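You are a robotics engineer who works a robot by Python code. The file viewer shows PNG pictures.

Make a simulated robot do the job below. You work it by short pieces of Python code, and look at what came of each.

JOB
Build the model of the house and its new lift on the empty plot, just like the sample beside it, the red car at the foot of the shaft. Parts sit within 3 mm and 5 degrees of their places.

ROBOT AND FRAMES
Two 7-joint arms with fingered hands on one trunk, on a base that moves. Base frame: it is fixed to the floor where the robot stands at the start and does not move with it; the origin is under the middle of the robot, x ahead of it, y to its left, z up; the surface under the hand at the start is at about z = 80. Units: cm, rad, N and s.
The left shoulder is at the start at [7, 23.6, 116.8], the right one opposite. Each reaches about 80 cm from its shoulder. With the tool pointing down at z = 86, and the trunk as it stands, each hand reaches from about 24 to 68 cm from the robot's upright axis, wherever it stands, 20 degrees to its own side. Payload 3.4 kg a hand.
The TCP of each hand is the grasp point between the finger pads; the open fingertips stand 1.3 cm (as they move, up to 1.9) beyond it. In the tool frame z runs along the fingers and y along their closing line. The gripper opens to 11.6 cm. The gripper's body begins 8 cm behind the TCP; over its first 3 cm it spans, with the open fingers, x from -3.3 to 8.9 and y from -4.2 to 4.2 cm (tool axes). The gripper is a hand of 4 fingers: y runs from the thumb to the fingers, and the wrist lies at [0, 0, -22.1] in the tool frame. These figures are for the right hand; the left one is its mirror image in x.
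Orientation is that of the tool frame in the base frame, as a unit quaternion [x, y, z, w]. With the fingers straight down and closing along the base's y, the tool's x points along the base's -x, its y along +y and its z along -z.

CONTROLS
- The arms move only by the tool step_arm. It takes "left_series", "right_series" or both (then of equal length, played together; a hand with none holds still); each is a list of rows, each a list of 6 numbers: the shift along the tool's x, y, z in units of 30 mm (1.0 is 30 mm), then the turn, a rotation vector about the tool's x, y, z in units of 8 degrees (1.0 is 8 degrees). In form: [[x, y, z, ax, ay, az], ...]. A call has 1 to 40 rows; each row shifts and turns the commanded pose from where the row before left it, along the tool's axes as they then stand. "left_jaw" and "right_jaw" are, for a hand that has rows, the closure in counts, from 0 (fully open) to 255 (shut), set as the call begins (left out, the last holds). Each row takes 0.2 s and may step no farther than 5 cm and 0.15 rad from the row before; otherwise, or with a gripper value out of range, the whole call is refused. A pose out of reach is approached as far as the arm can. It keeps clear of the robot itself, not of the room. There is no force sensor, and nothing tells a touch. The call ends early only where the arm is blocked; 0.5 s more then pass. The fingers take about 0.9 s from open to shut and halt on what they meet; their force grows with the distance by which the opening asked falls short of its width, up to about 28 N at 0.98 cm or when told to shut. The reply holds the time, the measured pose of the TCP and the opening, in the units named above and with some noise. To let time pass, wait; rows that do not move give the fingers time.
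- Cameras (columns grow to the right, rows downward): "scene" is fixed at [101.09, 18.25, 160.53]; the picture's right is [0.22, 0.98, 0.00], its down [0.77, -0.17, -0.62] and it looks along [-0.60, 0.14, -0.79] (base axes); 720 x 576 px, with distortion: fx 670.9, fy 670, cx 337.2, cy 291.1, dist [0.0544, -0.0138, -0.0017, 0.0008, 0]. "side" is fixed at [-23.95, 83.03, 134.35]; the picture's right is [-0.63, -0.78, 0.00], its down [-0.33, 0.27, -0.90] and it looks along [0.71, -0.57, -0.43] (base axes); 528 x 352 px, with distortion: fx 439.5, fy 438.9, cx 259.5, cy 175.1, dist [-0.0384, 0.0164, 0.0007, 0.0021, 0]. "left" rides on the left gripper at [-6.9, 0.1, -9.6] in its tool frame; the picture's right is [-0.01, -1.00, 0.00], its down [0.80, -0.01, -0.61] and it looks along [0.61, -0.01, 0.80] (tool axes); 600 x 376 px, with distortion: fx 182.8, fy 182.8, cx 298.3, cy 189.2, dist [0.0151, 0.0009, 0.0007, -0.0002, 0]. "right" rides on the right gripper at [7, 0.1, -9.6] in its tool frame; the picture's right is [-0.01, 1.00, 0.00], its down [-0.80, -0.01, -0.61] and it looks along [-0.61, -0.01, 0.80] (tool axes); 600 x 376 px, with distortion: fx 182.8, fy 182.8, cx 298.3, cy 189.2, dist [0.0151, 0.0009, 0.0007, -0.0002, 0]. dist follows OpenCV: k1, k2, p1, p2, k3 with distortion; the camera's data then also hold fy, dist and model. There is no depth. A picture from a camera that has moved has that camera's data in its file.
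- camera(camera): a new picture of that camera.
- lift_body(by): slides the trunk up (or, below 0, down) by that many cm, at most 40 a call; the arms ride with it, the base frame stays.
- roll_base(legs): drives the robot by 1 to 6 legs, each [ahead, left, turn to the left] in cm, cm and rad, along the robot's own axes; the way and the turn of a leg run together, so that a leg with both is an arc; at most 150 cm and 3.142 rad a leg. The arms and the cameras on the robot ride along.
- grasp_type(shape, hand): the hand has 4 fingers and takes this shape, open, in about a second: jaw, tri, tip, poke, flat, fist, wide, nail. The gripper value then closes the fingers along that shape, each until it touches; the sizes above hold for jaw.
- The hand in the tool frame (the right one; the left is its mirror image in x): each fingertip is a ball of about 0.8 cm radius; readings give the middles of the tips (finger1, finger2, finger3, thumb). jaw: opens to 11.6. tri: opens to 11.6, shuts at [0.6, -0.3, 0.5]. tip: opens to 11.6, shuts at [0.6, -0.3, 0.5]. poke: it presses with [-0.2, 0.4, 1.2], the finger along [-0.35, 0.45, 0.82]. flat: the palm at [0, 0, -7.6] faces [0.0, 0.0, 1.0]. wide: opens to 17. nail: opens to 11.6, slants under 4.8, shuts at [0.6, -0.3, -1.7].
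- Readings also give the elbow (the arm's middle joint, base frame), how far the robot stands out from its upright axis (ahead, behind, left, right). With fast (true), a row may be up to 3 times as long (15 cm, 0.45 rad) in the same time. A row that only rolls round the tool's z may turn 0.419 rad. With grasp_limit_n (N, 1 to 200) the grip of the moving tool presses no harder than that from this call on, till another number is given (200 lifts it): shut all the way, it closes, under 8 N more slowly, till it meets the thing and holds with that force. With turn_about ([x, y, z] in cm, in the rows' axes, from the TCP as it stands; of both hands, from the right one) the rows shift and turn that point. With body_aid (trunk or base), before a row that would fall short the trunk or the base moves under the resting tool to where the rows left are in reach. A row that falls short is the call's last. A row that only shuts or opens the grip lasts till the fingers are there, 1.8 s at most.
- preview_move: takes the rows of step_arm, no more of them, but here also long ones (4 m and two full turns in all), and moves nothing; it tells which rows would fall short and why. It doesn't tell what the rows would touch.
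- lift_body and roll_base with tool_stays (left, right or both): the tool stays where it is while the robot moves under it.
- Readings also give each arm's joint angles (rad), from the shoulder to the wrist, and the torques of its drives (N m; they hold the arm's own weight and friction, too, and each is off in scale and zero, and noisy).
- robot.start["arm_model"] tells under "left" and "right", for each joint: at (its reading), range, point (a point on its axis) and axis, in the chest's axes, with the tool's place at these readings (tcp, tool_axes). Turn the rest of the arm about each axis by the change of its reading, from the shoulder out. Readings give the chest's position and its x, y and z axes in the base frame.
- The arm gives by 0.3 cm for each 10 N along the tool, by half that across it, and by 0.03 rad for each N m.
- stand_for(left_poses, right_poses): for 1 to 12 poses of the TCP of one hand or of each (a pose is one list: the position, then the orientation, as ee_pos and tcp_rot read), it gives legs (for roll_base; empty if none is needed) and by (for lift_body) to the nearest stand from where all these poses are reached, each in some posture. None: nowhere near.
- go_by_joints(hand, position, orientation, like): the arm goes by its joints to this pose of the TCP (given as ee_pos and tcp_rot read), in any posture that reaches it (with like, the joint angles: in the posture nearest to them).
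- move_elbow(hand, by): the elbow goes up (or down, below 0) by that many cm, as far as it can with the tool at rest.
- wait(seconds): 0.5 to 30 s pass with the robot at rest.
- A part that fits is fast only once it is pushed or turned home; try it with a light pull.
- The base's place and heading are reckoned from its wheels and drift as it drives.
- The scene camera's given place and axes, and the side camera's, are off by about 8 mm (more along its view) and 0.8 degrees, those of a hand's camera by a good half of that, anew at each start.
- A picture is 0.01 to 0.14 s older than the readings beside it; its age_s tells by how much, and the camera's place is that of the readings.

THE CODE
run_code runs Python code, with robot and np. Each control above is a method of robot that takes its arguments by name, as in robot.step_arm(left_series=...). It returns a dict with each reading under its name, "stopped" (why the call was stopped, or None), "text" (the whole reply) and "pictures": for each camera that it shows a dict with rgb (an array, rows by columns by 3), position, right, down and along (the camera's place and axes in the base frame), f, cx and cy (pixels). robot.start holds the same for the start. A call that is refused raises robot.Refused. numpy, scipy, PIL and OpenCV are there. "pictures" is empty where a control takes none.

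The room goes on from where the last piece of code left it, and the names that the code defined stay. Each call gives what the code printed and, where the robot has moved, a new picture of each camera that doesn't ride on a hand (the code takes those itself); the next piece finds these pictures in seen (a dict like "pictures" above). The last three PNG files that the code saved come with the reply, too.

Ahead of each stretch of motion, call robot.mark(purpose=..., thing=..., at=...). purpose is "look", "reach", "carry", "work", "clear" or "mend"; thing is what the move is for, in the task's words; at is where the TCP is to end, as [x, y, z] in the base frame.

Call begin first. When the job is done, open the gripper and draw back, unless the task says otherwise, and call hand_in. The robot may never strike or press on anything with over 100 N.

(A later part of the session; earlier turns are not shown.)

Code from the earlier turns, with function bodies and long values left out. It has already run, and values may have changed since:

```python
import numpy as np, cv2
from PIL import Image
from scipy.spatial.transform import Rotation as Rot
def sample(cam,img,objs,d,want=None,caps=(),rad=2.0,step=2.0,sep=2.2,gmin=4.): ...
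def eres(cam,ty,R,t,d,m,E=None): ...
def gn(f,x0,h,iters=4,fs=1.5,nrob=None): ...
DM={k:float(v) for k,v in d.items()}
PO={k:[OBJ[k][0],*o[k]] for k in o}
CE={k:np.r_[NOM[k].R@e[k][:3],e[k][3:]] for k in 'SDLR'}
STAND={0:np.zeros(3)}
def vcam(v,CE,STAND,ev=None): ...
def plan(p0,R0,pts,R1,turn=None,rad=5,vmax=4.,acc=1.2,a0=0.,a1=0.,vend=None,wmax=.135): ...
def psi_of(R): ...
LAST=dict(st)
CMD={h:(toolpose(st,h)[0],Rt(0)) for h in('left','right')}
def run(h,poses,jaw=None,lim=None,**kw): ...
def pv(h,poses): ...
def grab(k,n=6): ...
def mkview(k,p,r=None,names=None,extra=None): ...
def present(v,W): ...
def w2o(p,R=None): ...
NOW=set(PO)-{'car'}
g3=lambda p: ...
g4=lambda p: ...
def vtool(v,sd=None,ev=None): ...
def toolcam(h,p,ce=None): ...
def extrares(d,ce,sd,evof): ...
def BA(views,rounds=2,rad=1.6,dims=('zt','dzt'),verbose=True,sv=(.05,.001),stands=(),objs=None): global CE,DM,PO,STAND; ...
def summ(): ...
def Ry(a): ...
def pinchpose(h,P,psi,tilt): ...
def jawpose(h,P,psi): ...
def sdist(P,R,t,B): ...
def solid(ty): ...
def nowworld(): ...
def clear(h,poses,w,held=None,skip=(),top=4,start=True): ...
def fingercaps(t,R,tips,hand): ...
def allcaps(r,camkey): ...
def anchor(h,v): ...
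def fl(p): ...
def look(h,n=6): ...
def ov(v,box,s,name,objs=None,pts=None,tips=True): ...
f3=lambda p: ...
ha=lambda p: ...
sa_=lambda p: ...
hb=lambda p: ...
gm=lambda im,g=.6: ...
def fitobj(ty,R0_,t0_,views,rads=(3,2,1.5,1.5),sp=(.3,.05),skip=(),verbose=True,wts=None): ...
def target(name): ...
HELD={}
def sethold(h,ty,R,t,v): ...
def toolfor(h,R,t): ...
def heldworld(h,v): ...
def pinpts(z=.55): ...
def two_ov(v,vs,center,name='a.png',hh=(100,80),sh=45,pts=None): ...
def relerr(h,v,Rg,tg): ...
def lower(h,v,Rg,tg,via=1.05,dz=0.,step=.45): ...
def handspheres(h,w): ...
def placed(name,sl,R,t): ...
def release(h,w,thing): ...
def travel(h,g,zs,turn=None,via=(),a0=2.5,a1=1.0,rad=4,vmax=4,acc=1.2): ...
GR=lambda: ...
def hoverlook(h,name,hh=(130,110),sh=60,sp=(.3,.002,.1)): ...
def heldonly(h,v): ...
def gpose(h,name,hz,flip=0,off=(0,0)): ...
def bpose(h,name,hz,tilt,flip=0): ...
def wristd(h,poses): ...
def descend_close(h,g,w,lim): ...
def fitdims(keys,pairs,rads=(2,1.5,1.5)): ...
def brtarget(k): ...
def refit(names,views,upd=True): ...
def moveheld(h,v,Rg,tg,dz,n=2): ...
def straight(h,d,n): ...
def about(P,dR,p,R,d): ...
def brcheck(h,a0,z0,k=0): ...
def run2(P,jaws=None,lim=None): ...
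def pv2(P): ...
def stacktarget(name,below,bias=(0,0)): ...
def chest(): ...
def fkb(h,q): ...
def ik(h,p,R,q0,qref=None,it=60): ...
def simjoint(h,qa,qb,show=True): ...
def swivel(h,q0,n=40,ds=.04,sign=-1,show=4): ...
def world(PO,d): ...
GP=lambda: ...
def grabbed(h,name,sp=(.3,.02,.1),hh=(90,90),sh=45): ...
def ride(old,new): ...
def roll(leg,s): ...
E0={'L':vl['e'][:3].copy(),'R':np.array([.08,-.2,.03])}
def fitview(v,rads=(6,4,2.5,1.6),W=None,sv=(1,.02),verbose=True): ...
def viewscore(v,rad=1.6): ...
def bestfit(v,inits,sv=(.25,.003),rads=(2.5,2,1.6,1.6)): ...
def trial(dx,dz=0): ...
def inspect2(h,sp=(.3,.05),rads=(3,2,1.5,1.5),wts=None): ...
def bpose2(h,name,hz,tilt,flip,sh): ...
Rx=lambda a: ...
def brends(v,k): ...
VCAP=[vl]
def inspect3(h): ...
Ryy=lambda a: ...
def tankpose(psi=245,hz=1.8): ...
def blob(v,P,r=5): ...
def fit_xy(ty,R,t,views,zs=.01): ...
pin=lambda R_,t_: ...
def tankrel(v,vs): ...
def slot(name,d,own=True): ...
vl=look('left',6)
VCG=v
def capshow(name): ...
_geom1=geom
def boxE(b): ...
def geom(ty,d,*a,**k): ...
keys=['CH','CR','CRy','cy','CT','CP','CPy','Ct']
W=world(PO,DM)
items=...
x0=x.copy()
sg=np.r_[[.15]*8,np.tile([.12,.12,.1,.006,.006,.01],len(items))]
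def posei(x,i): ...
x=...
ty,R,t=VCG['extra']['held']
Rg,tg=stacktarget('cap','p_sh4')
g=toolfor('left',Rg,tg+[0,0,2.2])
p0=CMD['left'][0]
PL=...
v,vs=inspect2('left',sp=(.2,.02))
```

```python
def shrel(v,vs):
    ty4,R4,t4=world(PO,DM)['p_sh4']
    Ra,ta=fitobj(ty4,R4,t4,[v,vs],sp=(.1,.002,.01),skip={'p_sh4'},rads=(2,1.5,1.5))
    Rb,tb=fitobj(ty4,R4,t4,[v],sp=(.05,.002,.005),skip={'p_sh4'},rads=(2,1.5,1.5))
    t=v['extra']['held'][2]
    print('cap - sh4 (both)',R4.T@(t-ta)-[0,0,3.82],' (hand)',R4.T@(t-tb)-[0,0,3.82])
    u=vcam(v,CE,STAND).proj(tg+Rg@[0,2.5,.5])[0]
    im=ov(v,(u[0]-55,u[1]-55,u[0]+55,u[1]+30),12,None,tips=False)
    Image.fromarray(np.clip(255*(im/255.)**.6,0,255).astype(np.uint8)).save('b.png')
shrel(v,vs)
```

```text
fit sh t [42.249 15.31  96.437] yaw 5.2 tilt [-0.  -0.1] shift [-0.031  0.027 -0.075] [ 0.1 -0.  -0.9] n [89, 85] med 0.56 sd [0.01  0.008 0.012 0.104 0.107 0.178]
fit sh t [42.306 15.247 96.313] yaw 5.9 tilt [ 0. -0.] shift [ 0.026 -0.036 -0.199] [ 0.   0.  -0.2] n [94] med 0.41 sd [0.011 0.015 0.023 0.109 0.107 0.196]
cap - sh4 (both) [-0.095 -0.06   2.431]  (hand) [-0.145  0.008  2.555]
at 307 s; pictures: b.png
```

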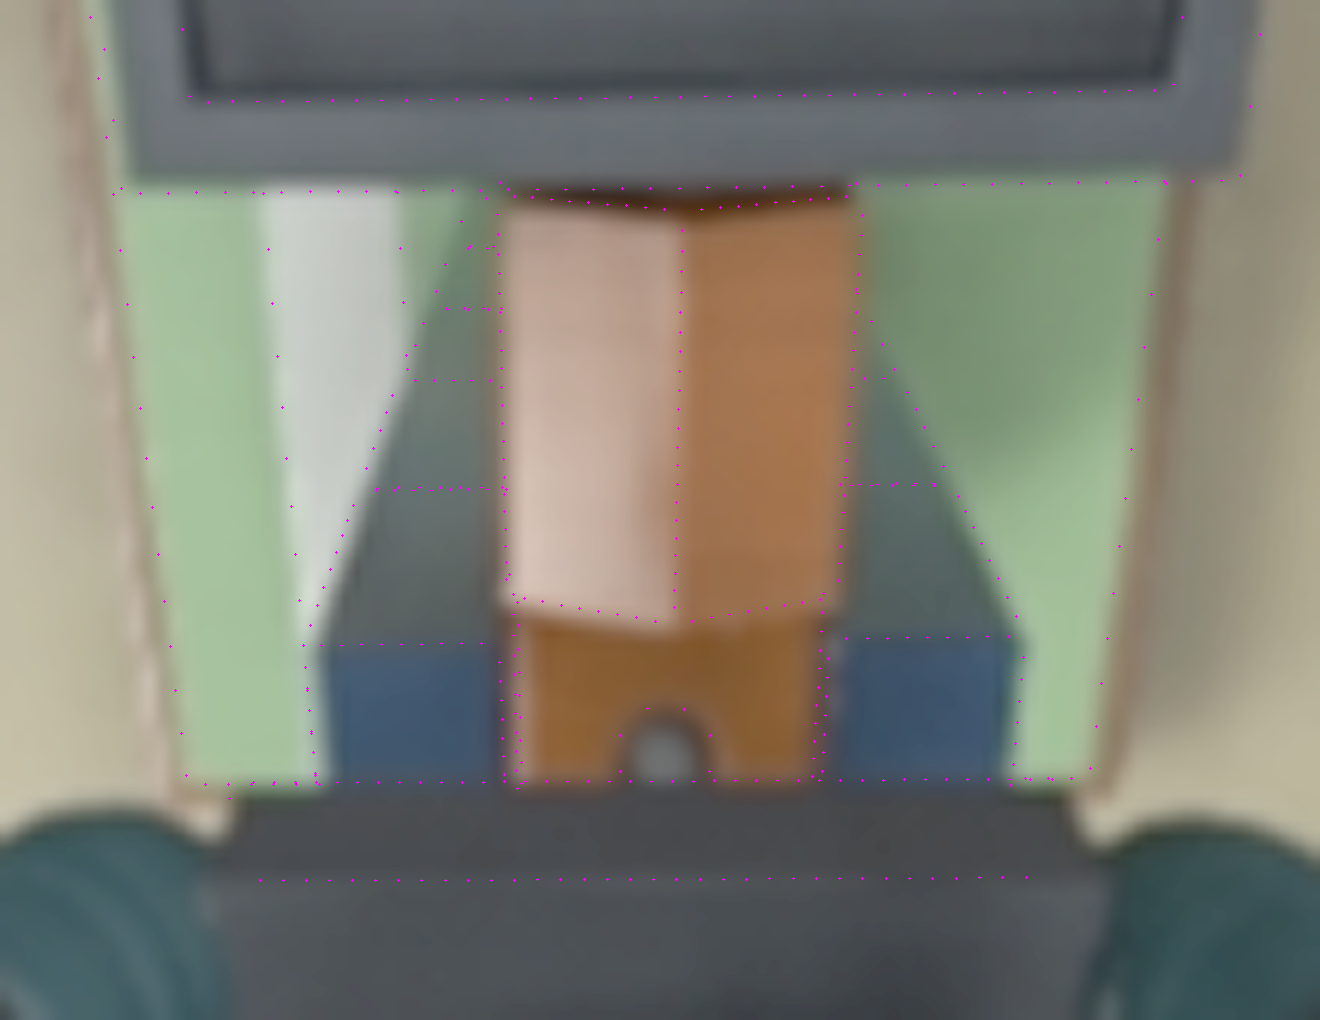

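```python
tg=np.r_[PO['p_sh4'][1]+.005,PO['p_sh4'][2]-.015,tg[2]]
anchor('left',v); p0,R0_=CMD['left']; ty,R,t=v['extra']['held']
d=tg+[0,0,1.1]-t; print(d)
run('left',[(p0+d*[.7,.7,.5],R0_),(p0+d,R0_)])
v,vs=inspect3('left'); relerr('left',v,Rg,tg); shrel(v,vs)
```

```text
[ 0.125  0.028 -1.256]
left t 308.0 stop None pos [ 41.97  14.9  103.15] psi 94.4 err [0.053 0.134 0.063] [-0.08 -0.07  0.27] w 4.11 
   q [1.789, -0.059, -1.463, 1.742, -1.335, 1.632, 1.904] elbow [46.66, 44.98, 122.82] chest [13.3, 25.75, 116.77]
170 [ 0.065 -0.04   0.033] [ 0.13  0.09 -0.4 ]
170 [ 0.065 -0.04   0.033] [ 0.13  0.09 -0.4 ]
170 [ 0.065 -0.04   0.033] [ 0.13  0.09 -0.4 ]
170 [ 0.065 -0.04   0.034] [ 0.13  0.09 -0.4 ]
actual - commanded [-0.051 -0.025  0.063]
part vs seat (seat axes): d [-0.056 -0.018  1.163] rot [-0.32 -0.3  -0.08]
fit sh t [42.277 15.267 96.521] yaw 5.7 tilt [ 0. -0.] shift [-0.003 -0.016  0.009] [ 0.   0.  -0.4] n [82, 71] med 0.45 sd [0.01  0.008 0.012 0.102 0.106 0.187]
fit sh t [42.289 15.227 96.474] yaw 5.7 tilt [-0.  0.] shift [ 0.009 -0.056 -0.038] [-0.  -0.  -0.3] n [80] med 0.28 sd [0.01  0.014 0.022 0.108 0.108 0.196]
cap - sh4 (both) [-0.048 -0.017  1.154]  (hand) [-0.055  0.024  1.201]
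at 308 s; pictures: scene, side, b.png
```

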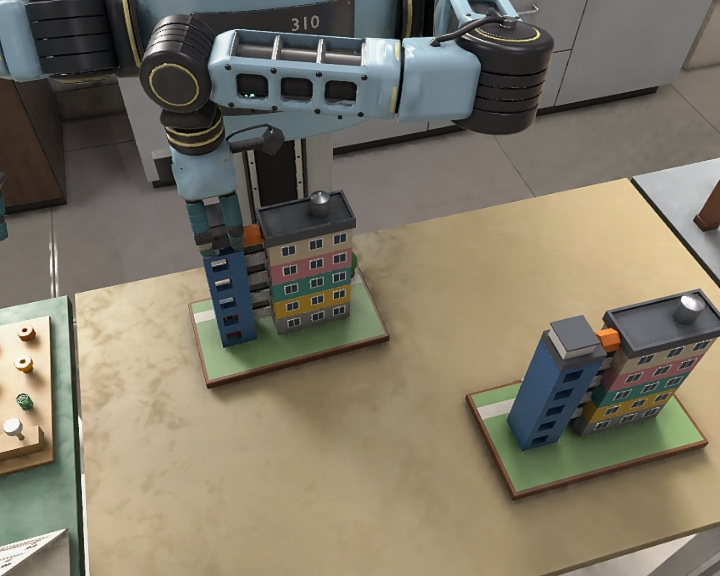

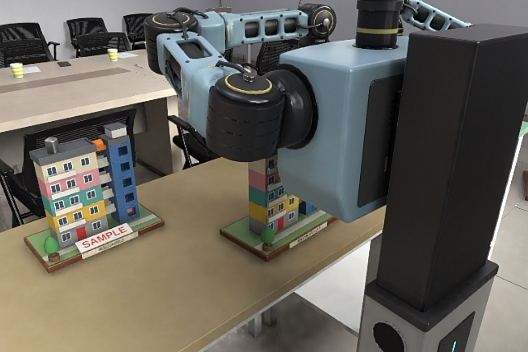

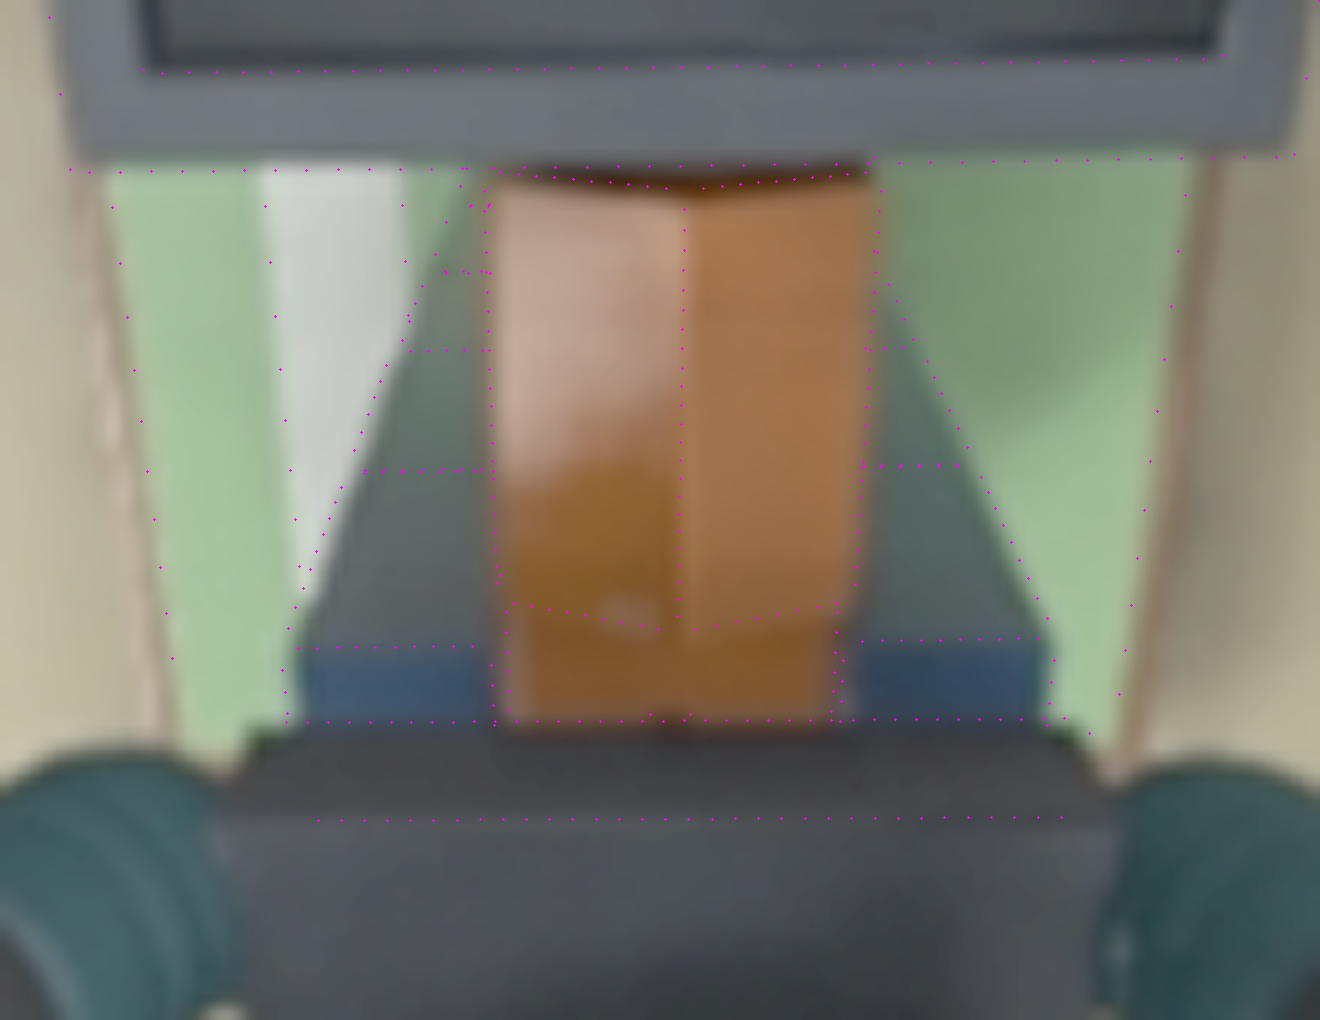

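```python
p,R_=CMD['left']; d=np.array([.025,0,0])
run('left',[(p+d+[0,0,-z],R_) for z in(.3,.62,.95,1.27)])
v,vs=inspect2('left',sp=(.2,.02)); relerr('left',v,Rg,tg); print(HELD['left'][2]); shrel(v,vs)
two_ov(v,vs,tg+[0,0,1.5],hh=(150,130),sh=55)
```

```text
left t 309.2 stop None pos [ 41.9   14.81 101.89] psi 94.4 err [-0.042  0.044  0.073] [-0.08 -0.07  0.27] w 4.11 
   q [1.773, -0.056, -1.487, 1.754, -1.354, 1.611, 1.908] elbow [46.83, 44.65, 122.42] chest [13.31, 25.75, 116.78]
158 [ 0.102 -0.093  0.141] [ 0.18  0.11 -0.22]
158 [ 0.102 -0.093  0.141] [ 0.18  0.11 -0.22]
158 [ 0.102 -0.093  0.141] [ 0.17  0.11 -0.22]
158 [ 0.102 -0.093  0.141] [ 0.18  0.11 -0.22]
fit cap t [ 42.26   15.305 100.365] yaw 5.7 tilt [-0.4  0.2] shift [ 0.001  0.006 -0.   ] [ 0.1 -0.  -0.1] n [301, 29] med 0.43 sd [0.008 0.007 0.008 0.096 0.175 0.131]
part vs seat (seat axes): d [-0.021  0.039  0.033] rot [-0.27 -0.34 -0.06]
[ 0.034 -0.021  1.655]
fit sh t [42.25  15.27  96.477] yaw 5.6 tilt [-0.  0.] shift [-0.03  -0.013 -0.035] [-0.  -0.  -0.4] n [46, 51] med 0.46 sd [0.01  0.009 0.019 0.102 0.108 0.187]
fit sh t [42.272 15.24  96.391] yaw 5.7 tilt [-0.  0.] shift [-0.008 -0.043 -0.121] [-0.  -0.  -0.3] n [47] med 0.32 sd [0.01  0.013 0.033 0.109 0.109 0.182]
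cap - sh4 (both) [0.013 0.033 0.068]  (hand) [-0.005  0.066  0.154]
at 309 s; pictures: scene, side, b.png, a.png
```

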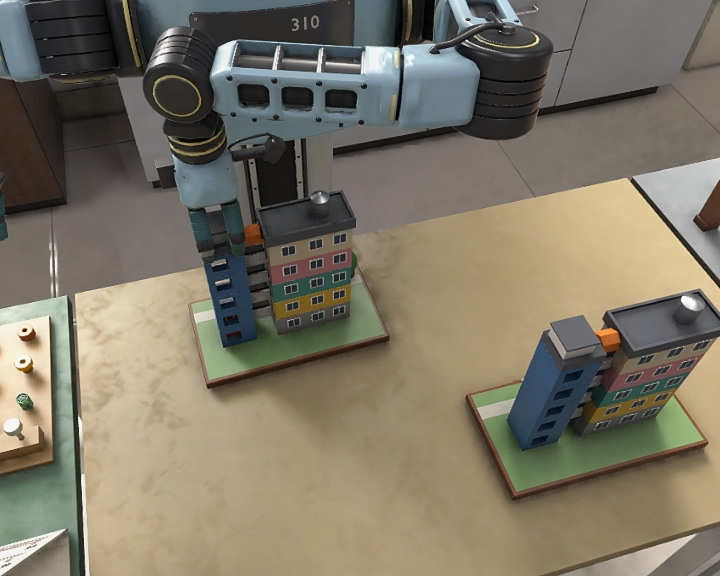

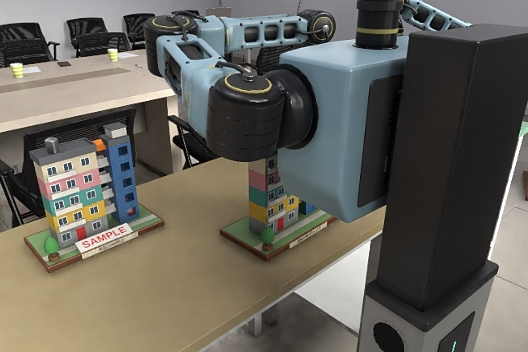

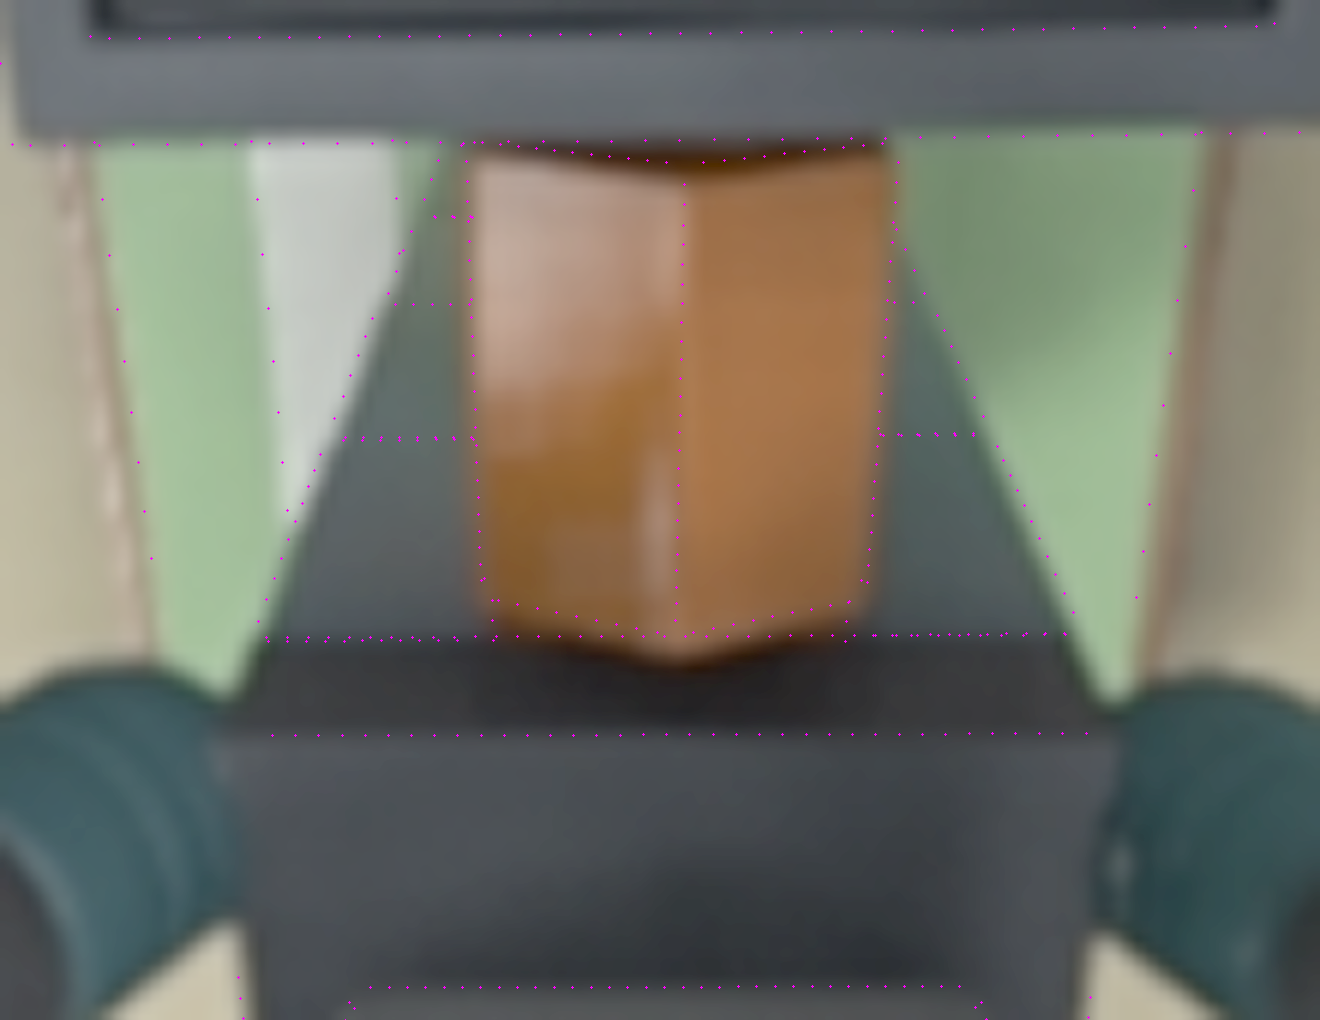

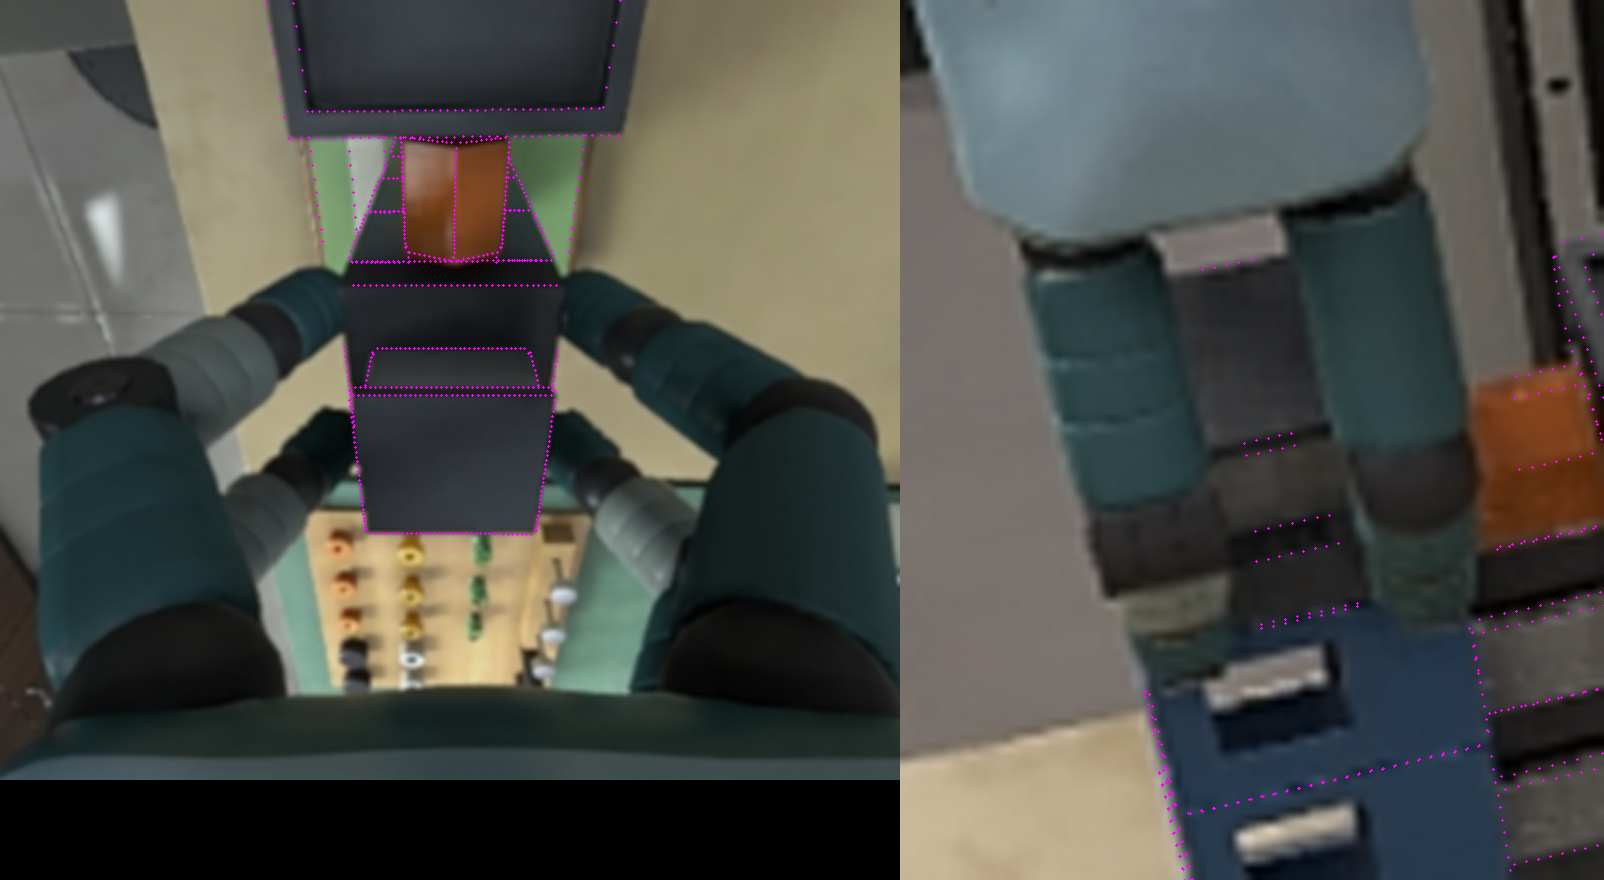

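```python
ty,R,t=v['extra']['held']; placed('p_cap','cap',R,t)
release('left',7.0,'cap of the lift shaft')
p0,R_=CMD['left']
PL=plan(p0,R_,[p0+[0,0,7],[52,21,109],[56,37,107]],R_,rad=3); clear('left',PL,7.0,top=6); wristd('left',PL); ok=pv('left',PL); print([fl(p) for p,_ in PL])
v=look('left',6); fitview(v,rads=(3,2,1.6,1.6),sv=(.15,.003)); vs=mkview('S',grab('S',6),names=set(NOW)); two_ov(v,vs,tg+[0,0,1.5],hh=(150,130),sh=55)
ty,R,t=world(PO,DM)['p_cap']; R,t=fitobj(ty,R,t,[v,vs],skip={'p_cap'},sp=(.2,.02)); print(Rg.T@(t-tg))
```

```text
left t 310.3 stop None pos [ 41.76  14.78 101.86] psi 94.4 err [-0.182  0.014  0.043] [-0.08 -0.07  0.27] w 6.89 
   q [1.772, -0.056, -1.489, 1.756, -1.356, 1.611, 1.908] elbow [46.96, 44.94, 122.51] chest [13.3, 25.75, 116.77]
clear [('p_cap', (1.14, 0)), ('p_sh4', (1.5, 0)), ('p_br4', (2.68, 0)), ('p_roof', (2.76, 0)), ('p_st4', (3.35, 0)), ('p_sh3', (4.03, 0))] of 12
wrist distance 40.1 .. 44.8
preview 12 rows: every row is in reach
[[41.94, 14.77, 102.58], [41.94, 14.77, 104.44], [42.18, 14.91, 107.37], [44.9, 16.6, 108.87], [48.15, 18.61, 108.93], [51.2, 20.9, 108.93], [52.82, 24.3, 108.59], [53.75, 27.98, 108.13], [54.66, 31.62, 107.67], [55.37, 34.47, 107.32], [55.82, 36.26, 107.09], [56.0, 37.0, 107.0]]
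view L e [ 0.026 -0.044  0.095] [ 0.1   0.07 -0.28] med px 0.22 n 504
fit cap t [ 42.259  15.288 100.316] yaw 5.4 tilt [0.1 0.1] shift [-0.001 -0.017 -0.016] [-0.1  0.1 -0.3] n [326, 28] med 0.47 sd [0.005 0.007 0.007 0.102 0.134 0.1  ]
[-0.024  0.023 -0.016]
at 310 s; pictures: scene, side, a.png
```

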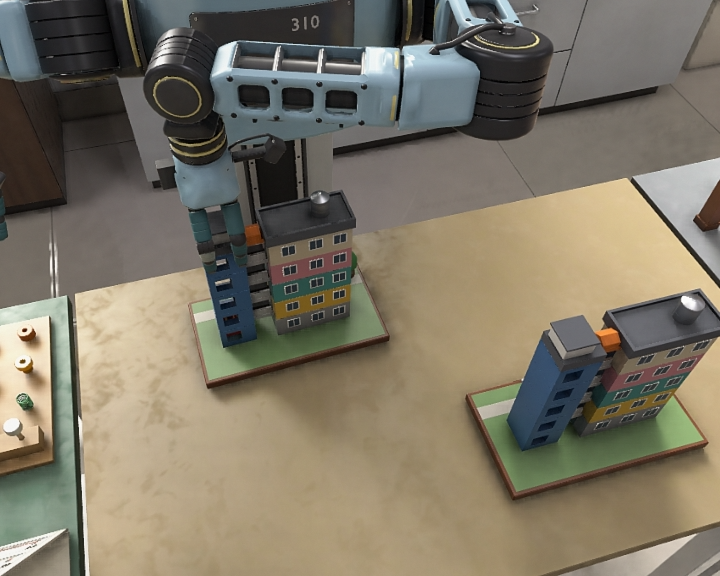

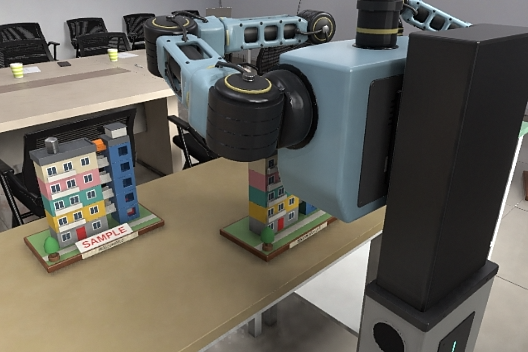

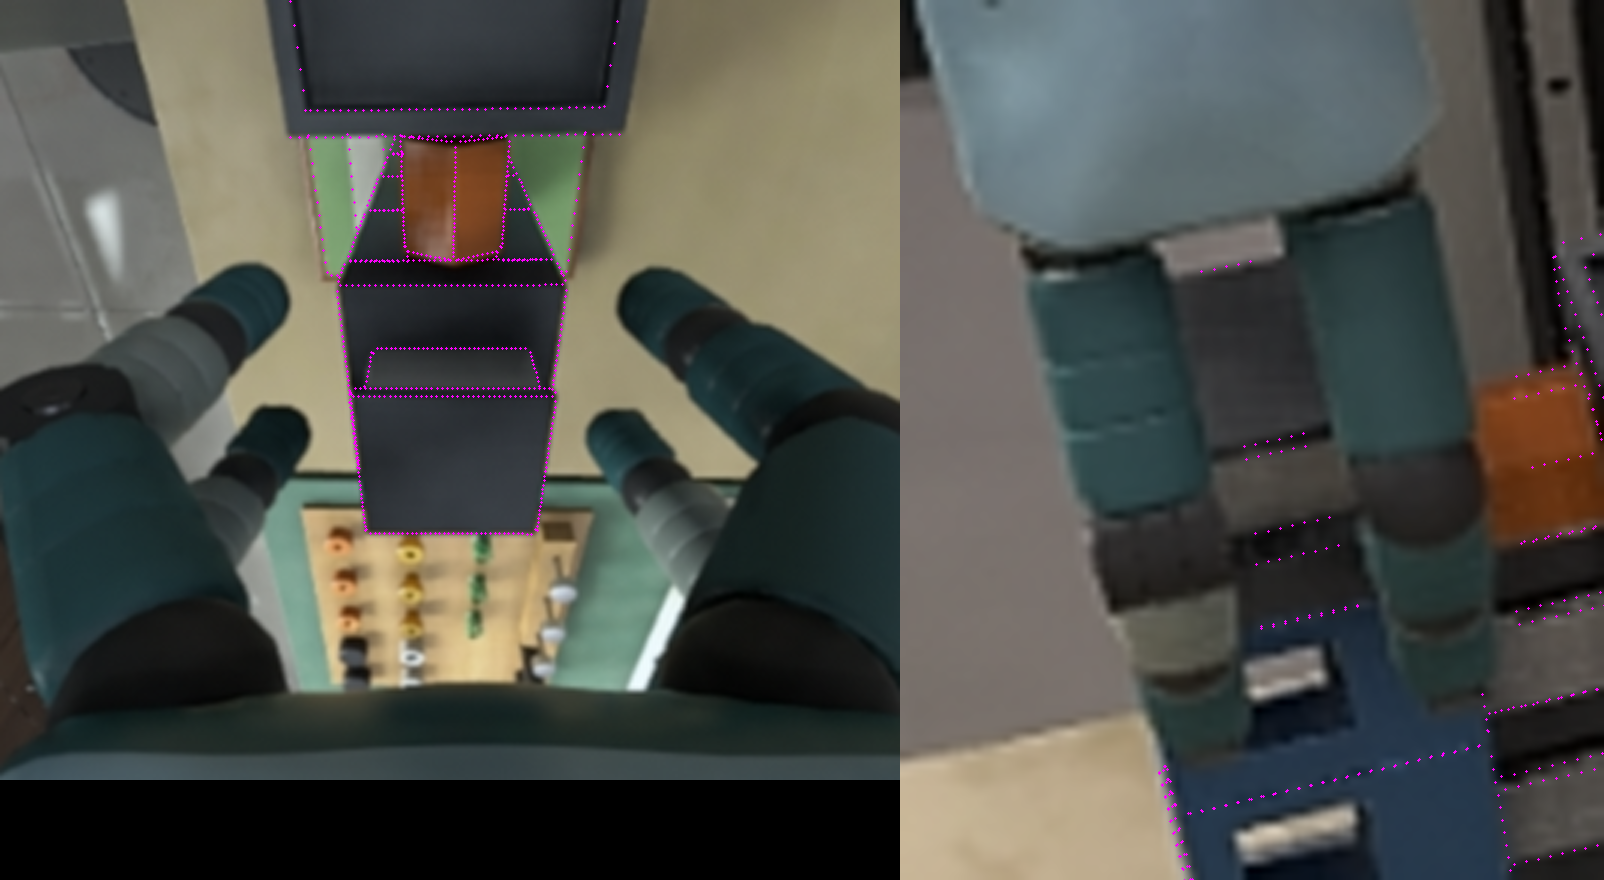

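```python
robot.mark(purpose='clear',thing='cap of the lift shaft',at=fl(PL[-1][0]))
run('left',PL)
vs=mkview('S',grab('S',12),names=set(NOW)); vl=look('left',8); fitview(vl,rads=(3,2,1.6,1.6),sv=(.25,.003))
img=np.clip(vs['img'],0,255).astype(np.uint8)
A=Image.fromarray(img).crop((180,175,400,395)).resize((880,880),Image.BICUBIC); B=Image.fromarray(img).crop((490,280,720,510)).resize((880,880),Image.BICUBIC)
Image.fromarray(np.hstack([np.array(A),np.array(B)])).save('a.png')
Image.fromarray(np.clip(vl['img'],0,255).astype(np.uint8)).resize((1500,940),Image.BICUBIC).save('b.png')
vd=mkview('D',grab('D',12),names=set(NOW)); Image.fromarray(np.clip(vd['img'],0,255).astype(np.uint8)).crop((10,110,350,290)).resize((1700,900),Image.BICUBIC).save('c.png')
```

```text
left t 313.2 stop None pos [ 55.73  37.11 106.93] psi 94.4 err [-0.27  0.11 -0.07] [-0.17  0.01  0.27] w 6.9 
   q [1.81, 0.67, -1.457, 1.848, -1.316, 1.775, 1.299] elbow [42.93, 64.07, 122.5] chest [13.34, 25.64, 116.73]
view L e [ 0.031 -0.144  0.041] [-0.06 -0.02 -0.24] med px 0.22 n 457
at 313 s; pictures: scene, side, a.png, b.png, c.png
```

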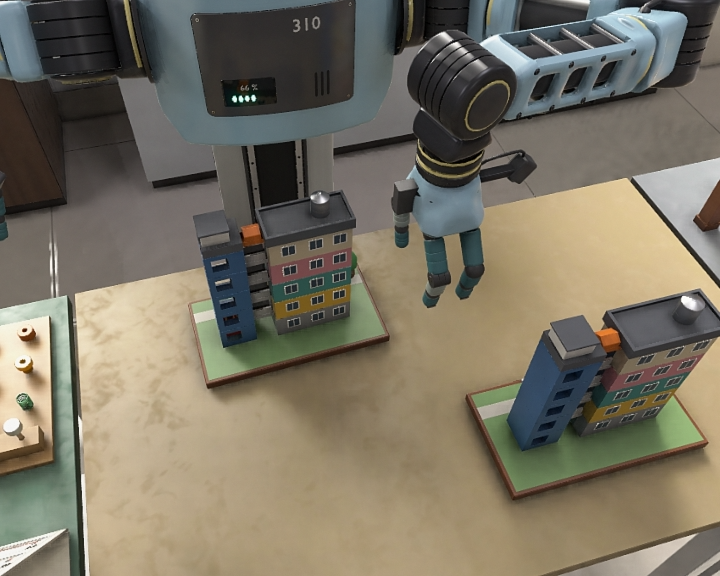

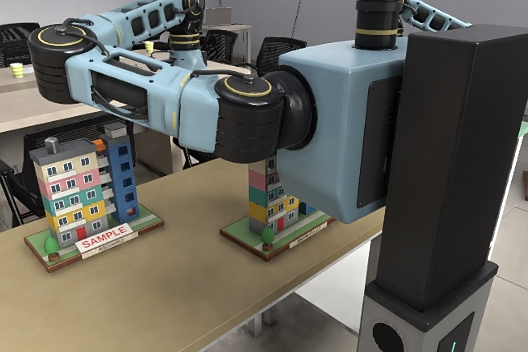

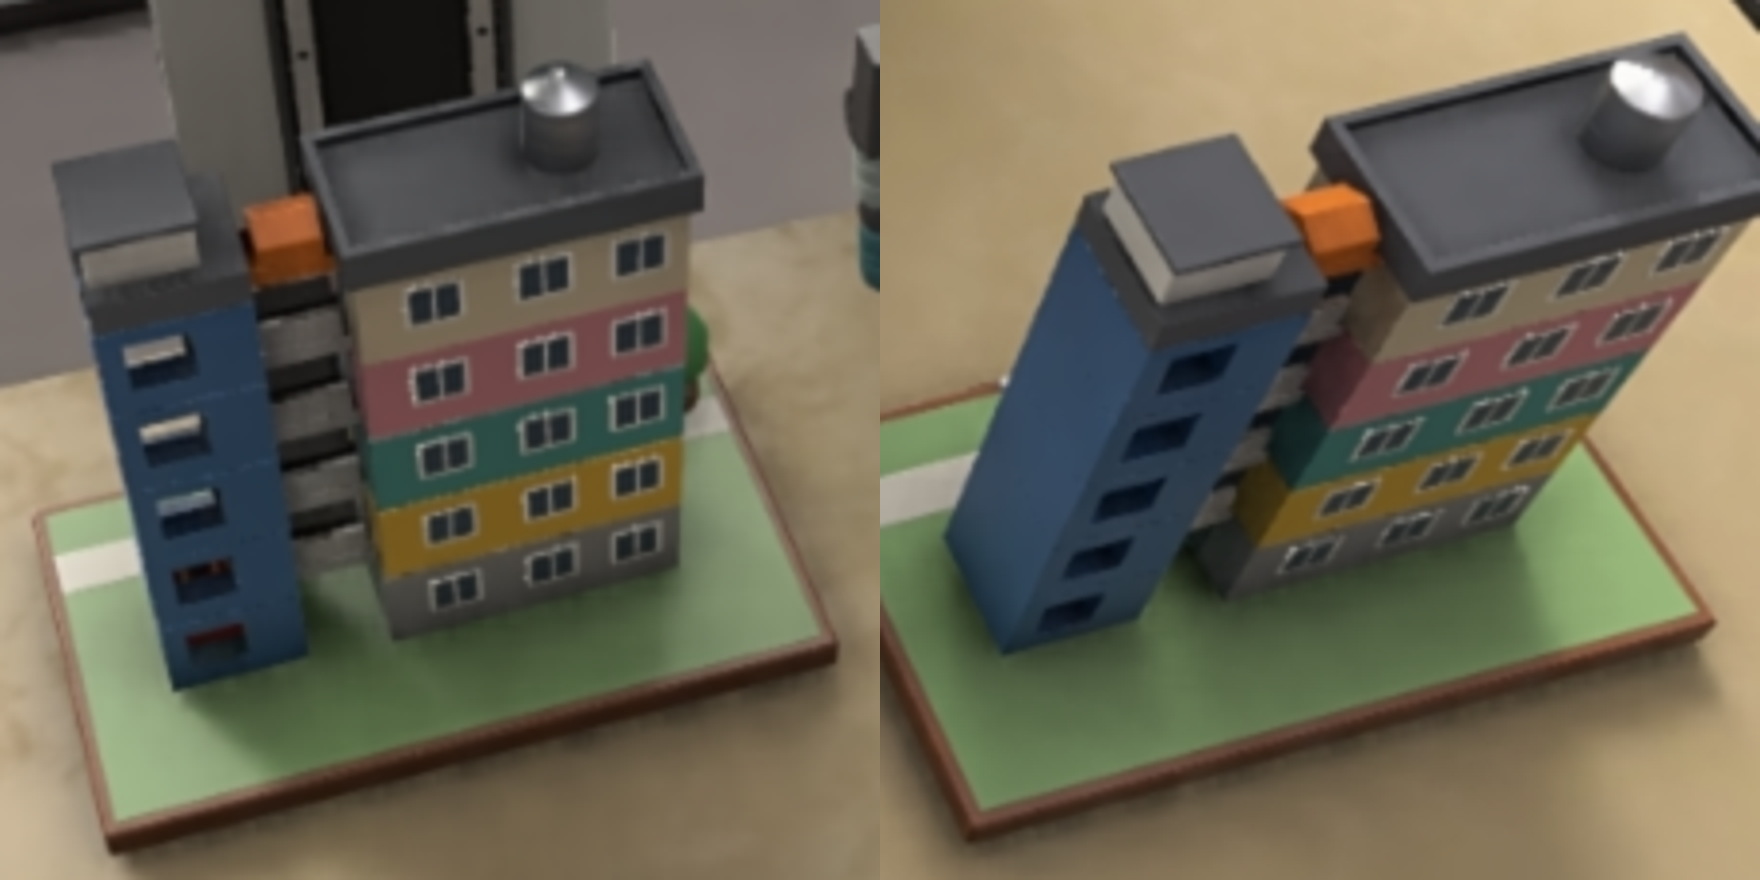

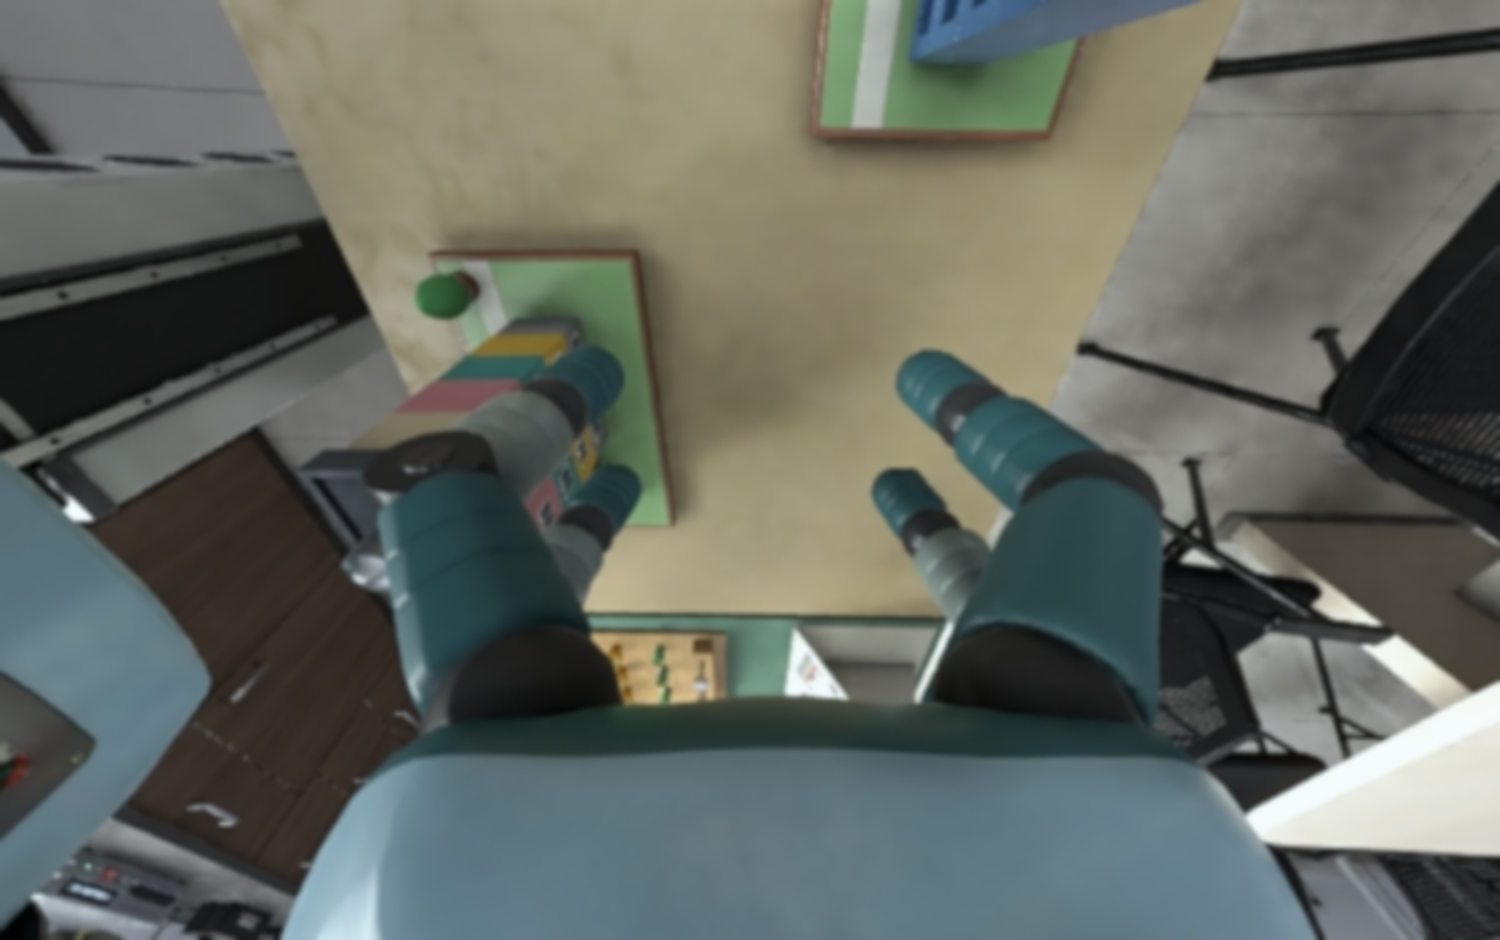

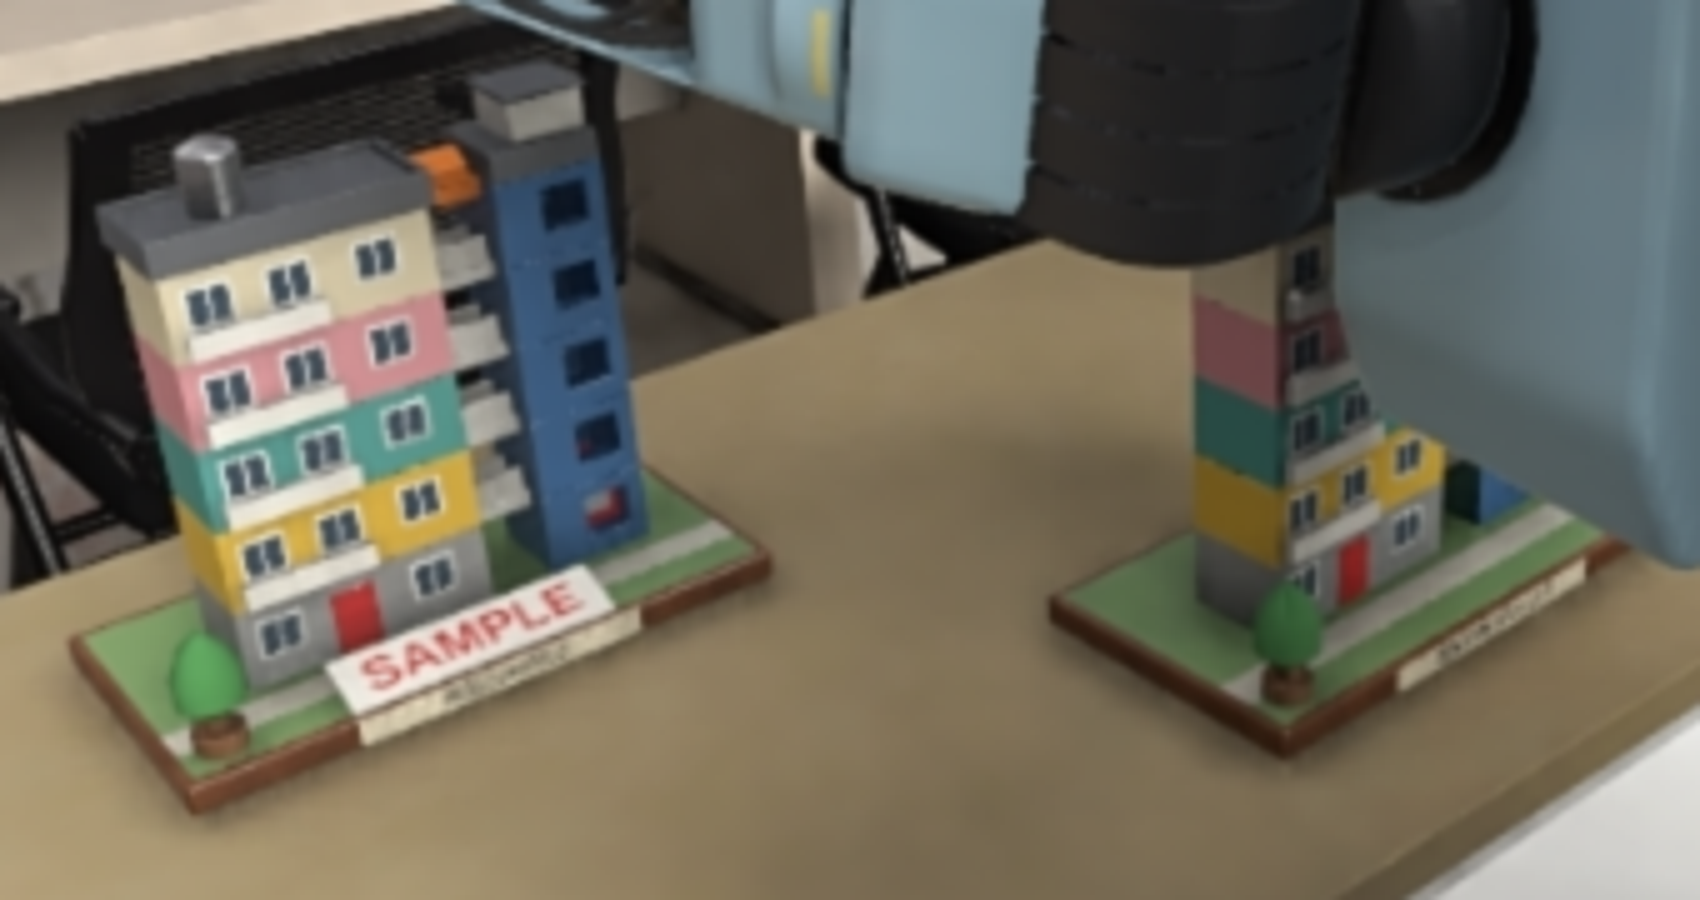

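```python
import io,contextlib
W=world(PO,DM); Rp,tp=W['plot'][1:]
print([k for k in NOW if not k.startswith('s_')])
for k in sorted(NOW):
    if not k.startswith('p_'): continue
    ty,R,t=W[k]; sl=PO[k][4]; _,Rn,tn=target(sl)
    d0=Rn.T@(t-tn); y0=np.degrees(Rot.from_matrix(Rn.T@R).as_rotvec()[2])
    try:
        with contextlib.redirect_stdout(io.StringIO()):
            R2,t2=fitobj(ty,R,t,[vs,vl,vd],skip={k},sp=(.1,.01,.01),rads=(2,1.5))
        d=Rn.T@(t2-tn); rv=np.degrees(Rot.from_matrix(Rn.T@R2).as_rotvec())
        print('%-7s at placing'%k,d0[:2].round(2),'yaw %.1f'%y0,'| now',d.round(2),rv.round(1))
    except Exception as e: print('%-7s at placing'%k,d0[:2].round(2),'yaw %.1f'%y0,'| hidden')
for k in ('plot','splot'):
    ty,R,t=W[k]; fitobj(ty,R,t,[vs,vl,vd],skip={k},sp=(.3,.002,.02)); print(k,t)
s0=robot.start['pictures']['scene']['rgb']
Image.fromarray(np.hstack([s0,np.clip(vs['img'],0,255).astype(np.uint8)])).save('a.png')
u=vcam(vs,CE,STAND).proj(np.array([42,22,92.]))[0]; ov(vs,(u[0]-105,u[1]-105,u[0]+105,u[1]+105),6,'b.png')
```

```text
['p_st3', 'p_sh4', 'p_car', 'p_cap', 'plot', 'p_st0', 'p_sh2', 'p_br2', 'p_br4', 'p_br3', 'p_roof', 'p_br1', 'p_br0', 'p_st4', 'p_sh0', 'p_tree', 'p_sh3', 'splot', 'p_st2', 'p_st1', 'p_sh1', 'p_tank']
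p_br0   at placing [ 0.06 -0.05] yaw -0.2 | now [ 0.05 -0.    0.03] [-0.1  0.  -0.2]
p_br1   at placing [ 0.05 -0.01] yaw -0.5 | now [ 0.03 -0.01  0.01] [-0.  -0.  -0.4]
p_br2   at placing [ 0.03 -0.02] yaw -0.4 | now [-0.01 -0.02 -0.01] [ 0.1  0.2 -0.2]
p_br3   at placing [-0.01  0.06] yaw -0.8 | now [ 0.    0.11 -0.01] [-0.   0.1 -0.7]
p_br4   at placing [0.02 0.11] yaw -0.6 | now [0.04 0.06 0.03] [ 0.  -0.5 -0.7]
p_cap   at placing [-0.03  0.07] yaw -0.1 | now [0.01 0.1  0.06] [-0.1 -0.8 -0. ]
p_car   at placing [0.01 0.01] yaw 90.3 | now [0.01 0.01 0.  ] [ 0.   0.  90.3]
p_roof  at placing [-0.    0.09] yaw 0.1 | now [-0.01  0.1   0.03] [-0.3  0.1  0.3]
p_sh0   at placing [ 0.03 -0.02] yaw -0.1 | now [-0.01  0.    0.03] [ 0.3  0.3 -0.2]
p_sh1   at placing [ 0.02 -0.04] yaw -0.1 | now [-0.02 -0.   -0.01] [-0.2 -0.2 -0.2]
p_sh2   at placing [-0.   -0.03] yaw -0.4 | now [ 0.04  0.06 -0.03] [ 0.3  0.2 -0.3]
p_sh3   at placing [-0.02  0.05] yaw -0.2 | now [ 0.05  0.07 -0.06] [ 0.  -0.1 -0.6]
p_sh4   at placing [-0.01  0.05] yaw 0.3 | now [-0.01  0.07  0.03] [-0.1 -0.7 -0.6]
p_st0   at placing [ 0.06 -0.02] yaw 0.4 | now [ 0.07 -0.02  0.  ] [ 0.  -0.6  0.5]
p_st1   at placing [0.02 0.01] yaw 0.3 | now [ 0.03 -0.04 -0.  ] [-0.1 -0.5  0.5]
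p_st2   at placing [0.03 0.02] yaw 0.1 | now [-0.07 -0.03  0.01] [-0.3  0.6  0.8]
p_st3   at placing [0.01 0.06] yaw 0.5 | now [0.02 0.04 0.  ] [-0.2 -0.2  0.5]
p_st4   at placing [-0.    0.08] yaw 0.4 | now [0.02 0.07 0.02] [-0.   0.   0.2]
p_tank  at placing [0.01 0.08] yaw -5.8 | now [ 0.01  0.14 -0.01] [ 0.3 -0.1 -5.8]
p_tree  at placing [0. 0.] yaw -2.5 | now [-0.04  0.01  0.04] [ 0.2  0.1 -2.5]
fit pl t [41.548 22.705 79.632] yaw 5.9 tilt [0.  0.1] shift [ 0.011  0.01  -0.   ] [-0.1  0.   0.1] n [132, 103, 115] med 0.38 sd [0.009 0.006 0.01  0.053 0.076 0.047]
plot [41.536 22.695 79.632]
fit pl t [65.52  58.608 79.655] yaw 4.0 tilt [-0.1 -0.1] shift [-0.014 -0.005  0.023] [ 0.1 -0.1 -0. ] n [125, 70, 125] med 0.23 sd [0.008 0.006 0.009 0.043 0.08  0.038]
splot [65.535 58.613 79.632]
at 313 s; pictures: a.png, b.png
```

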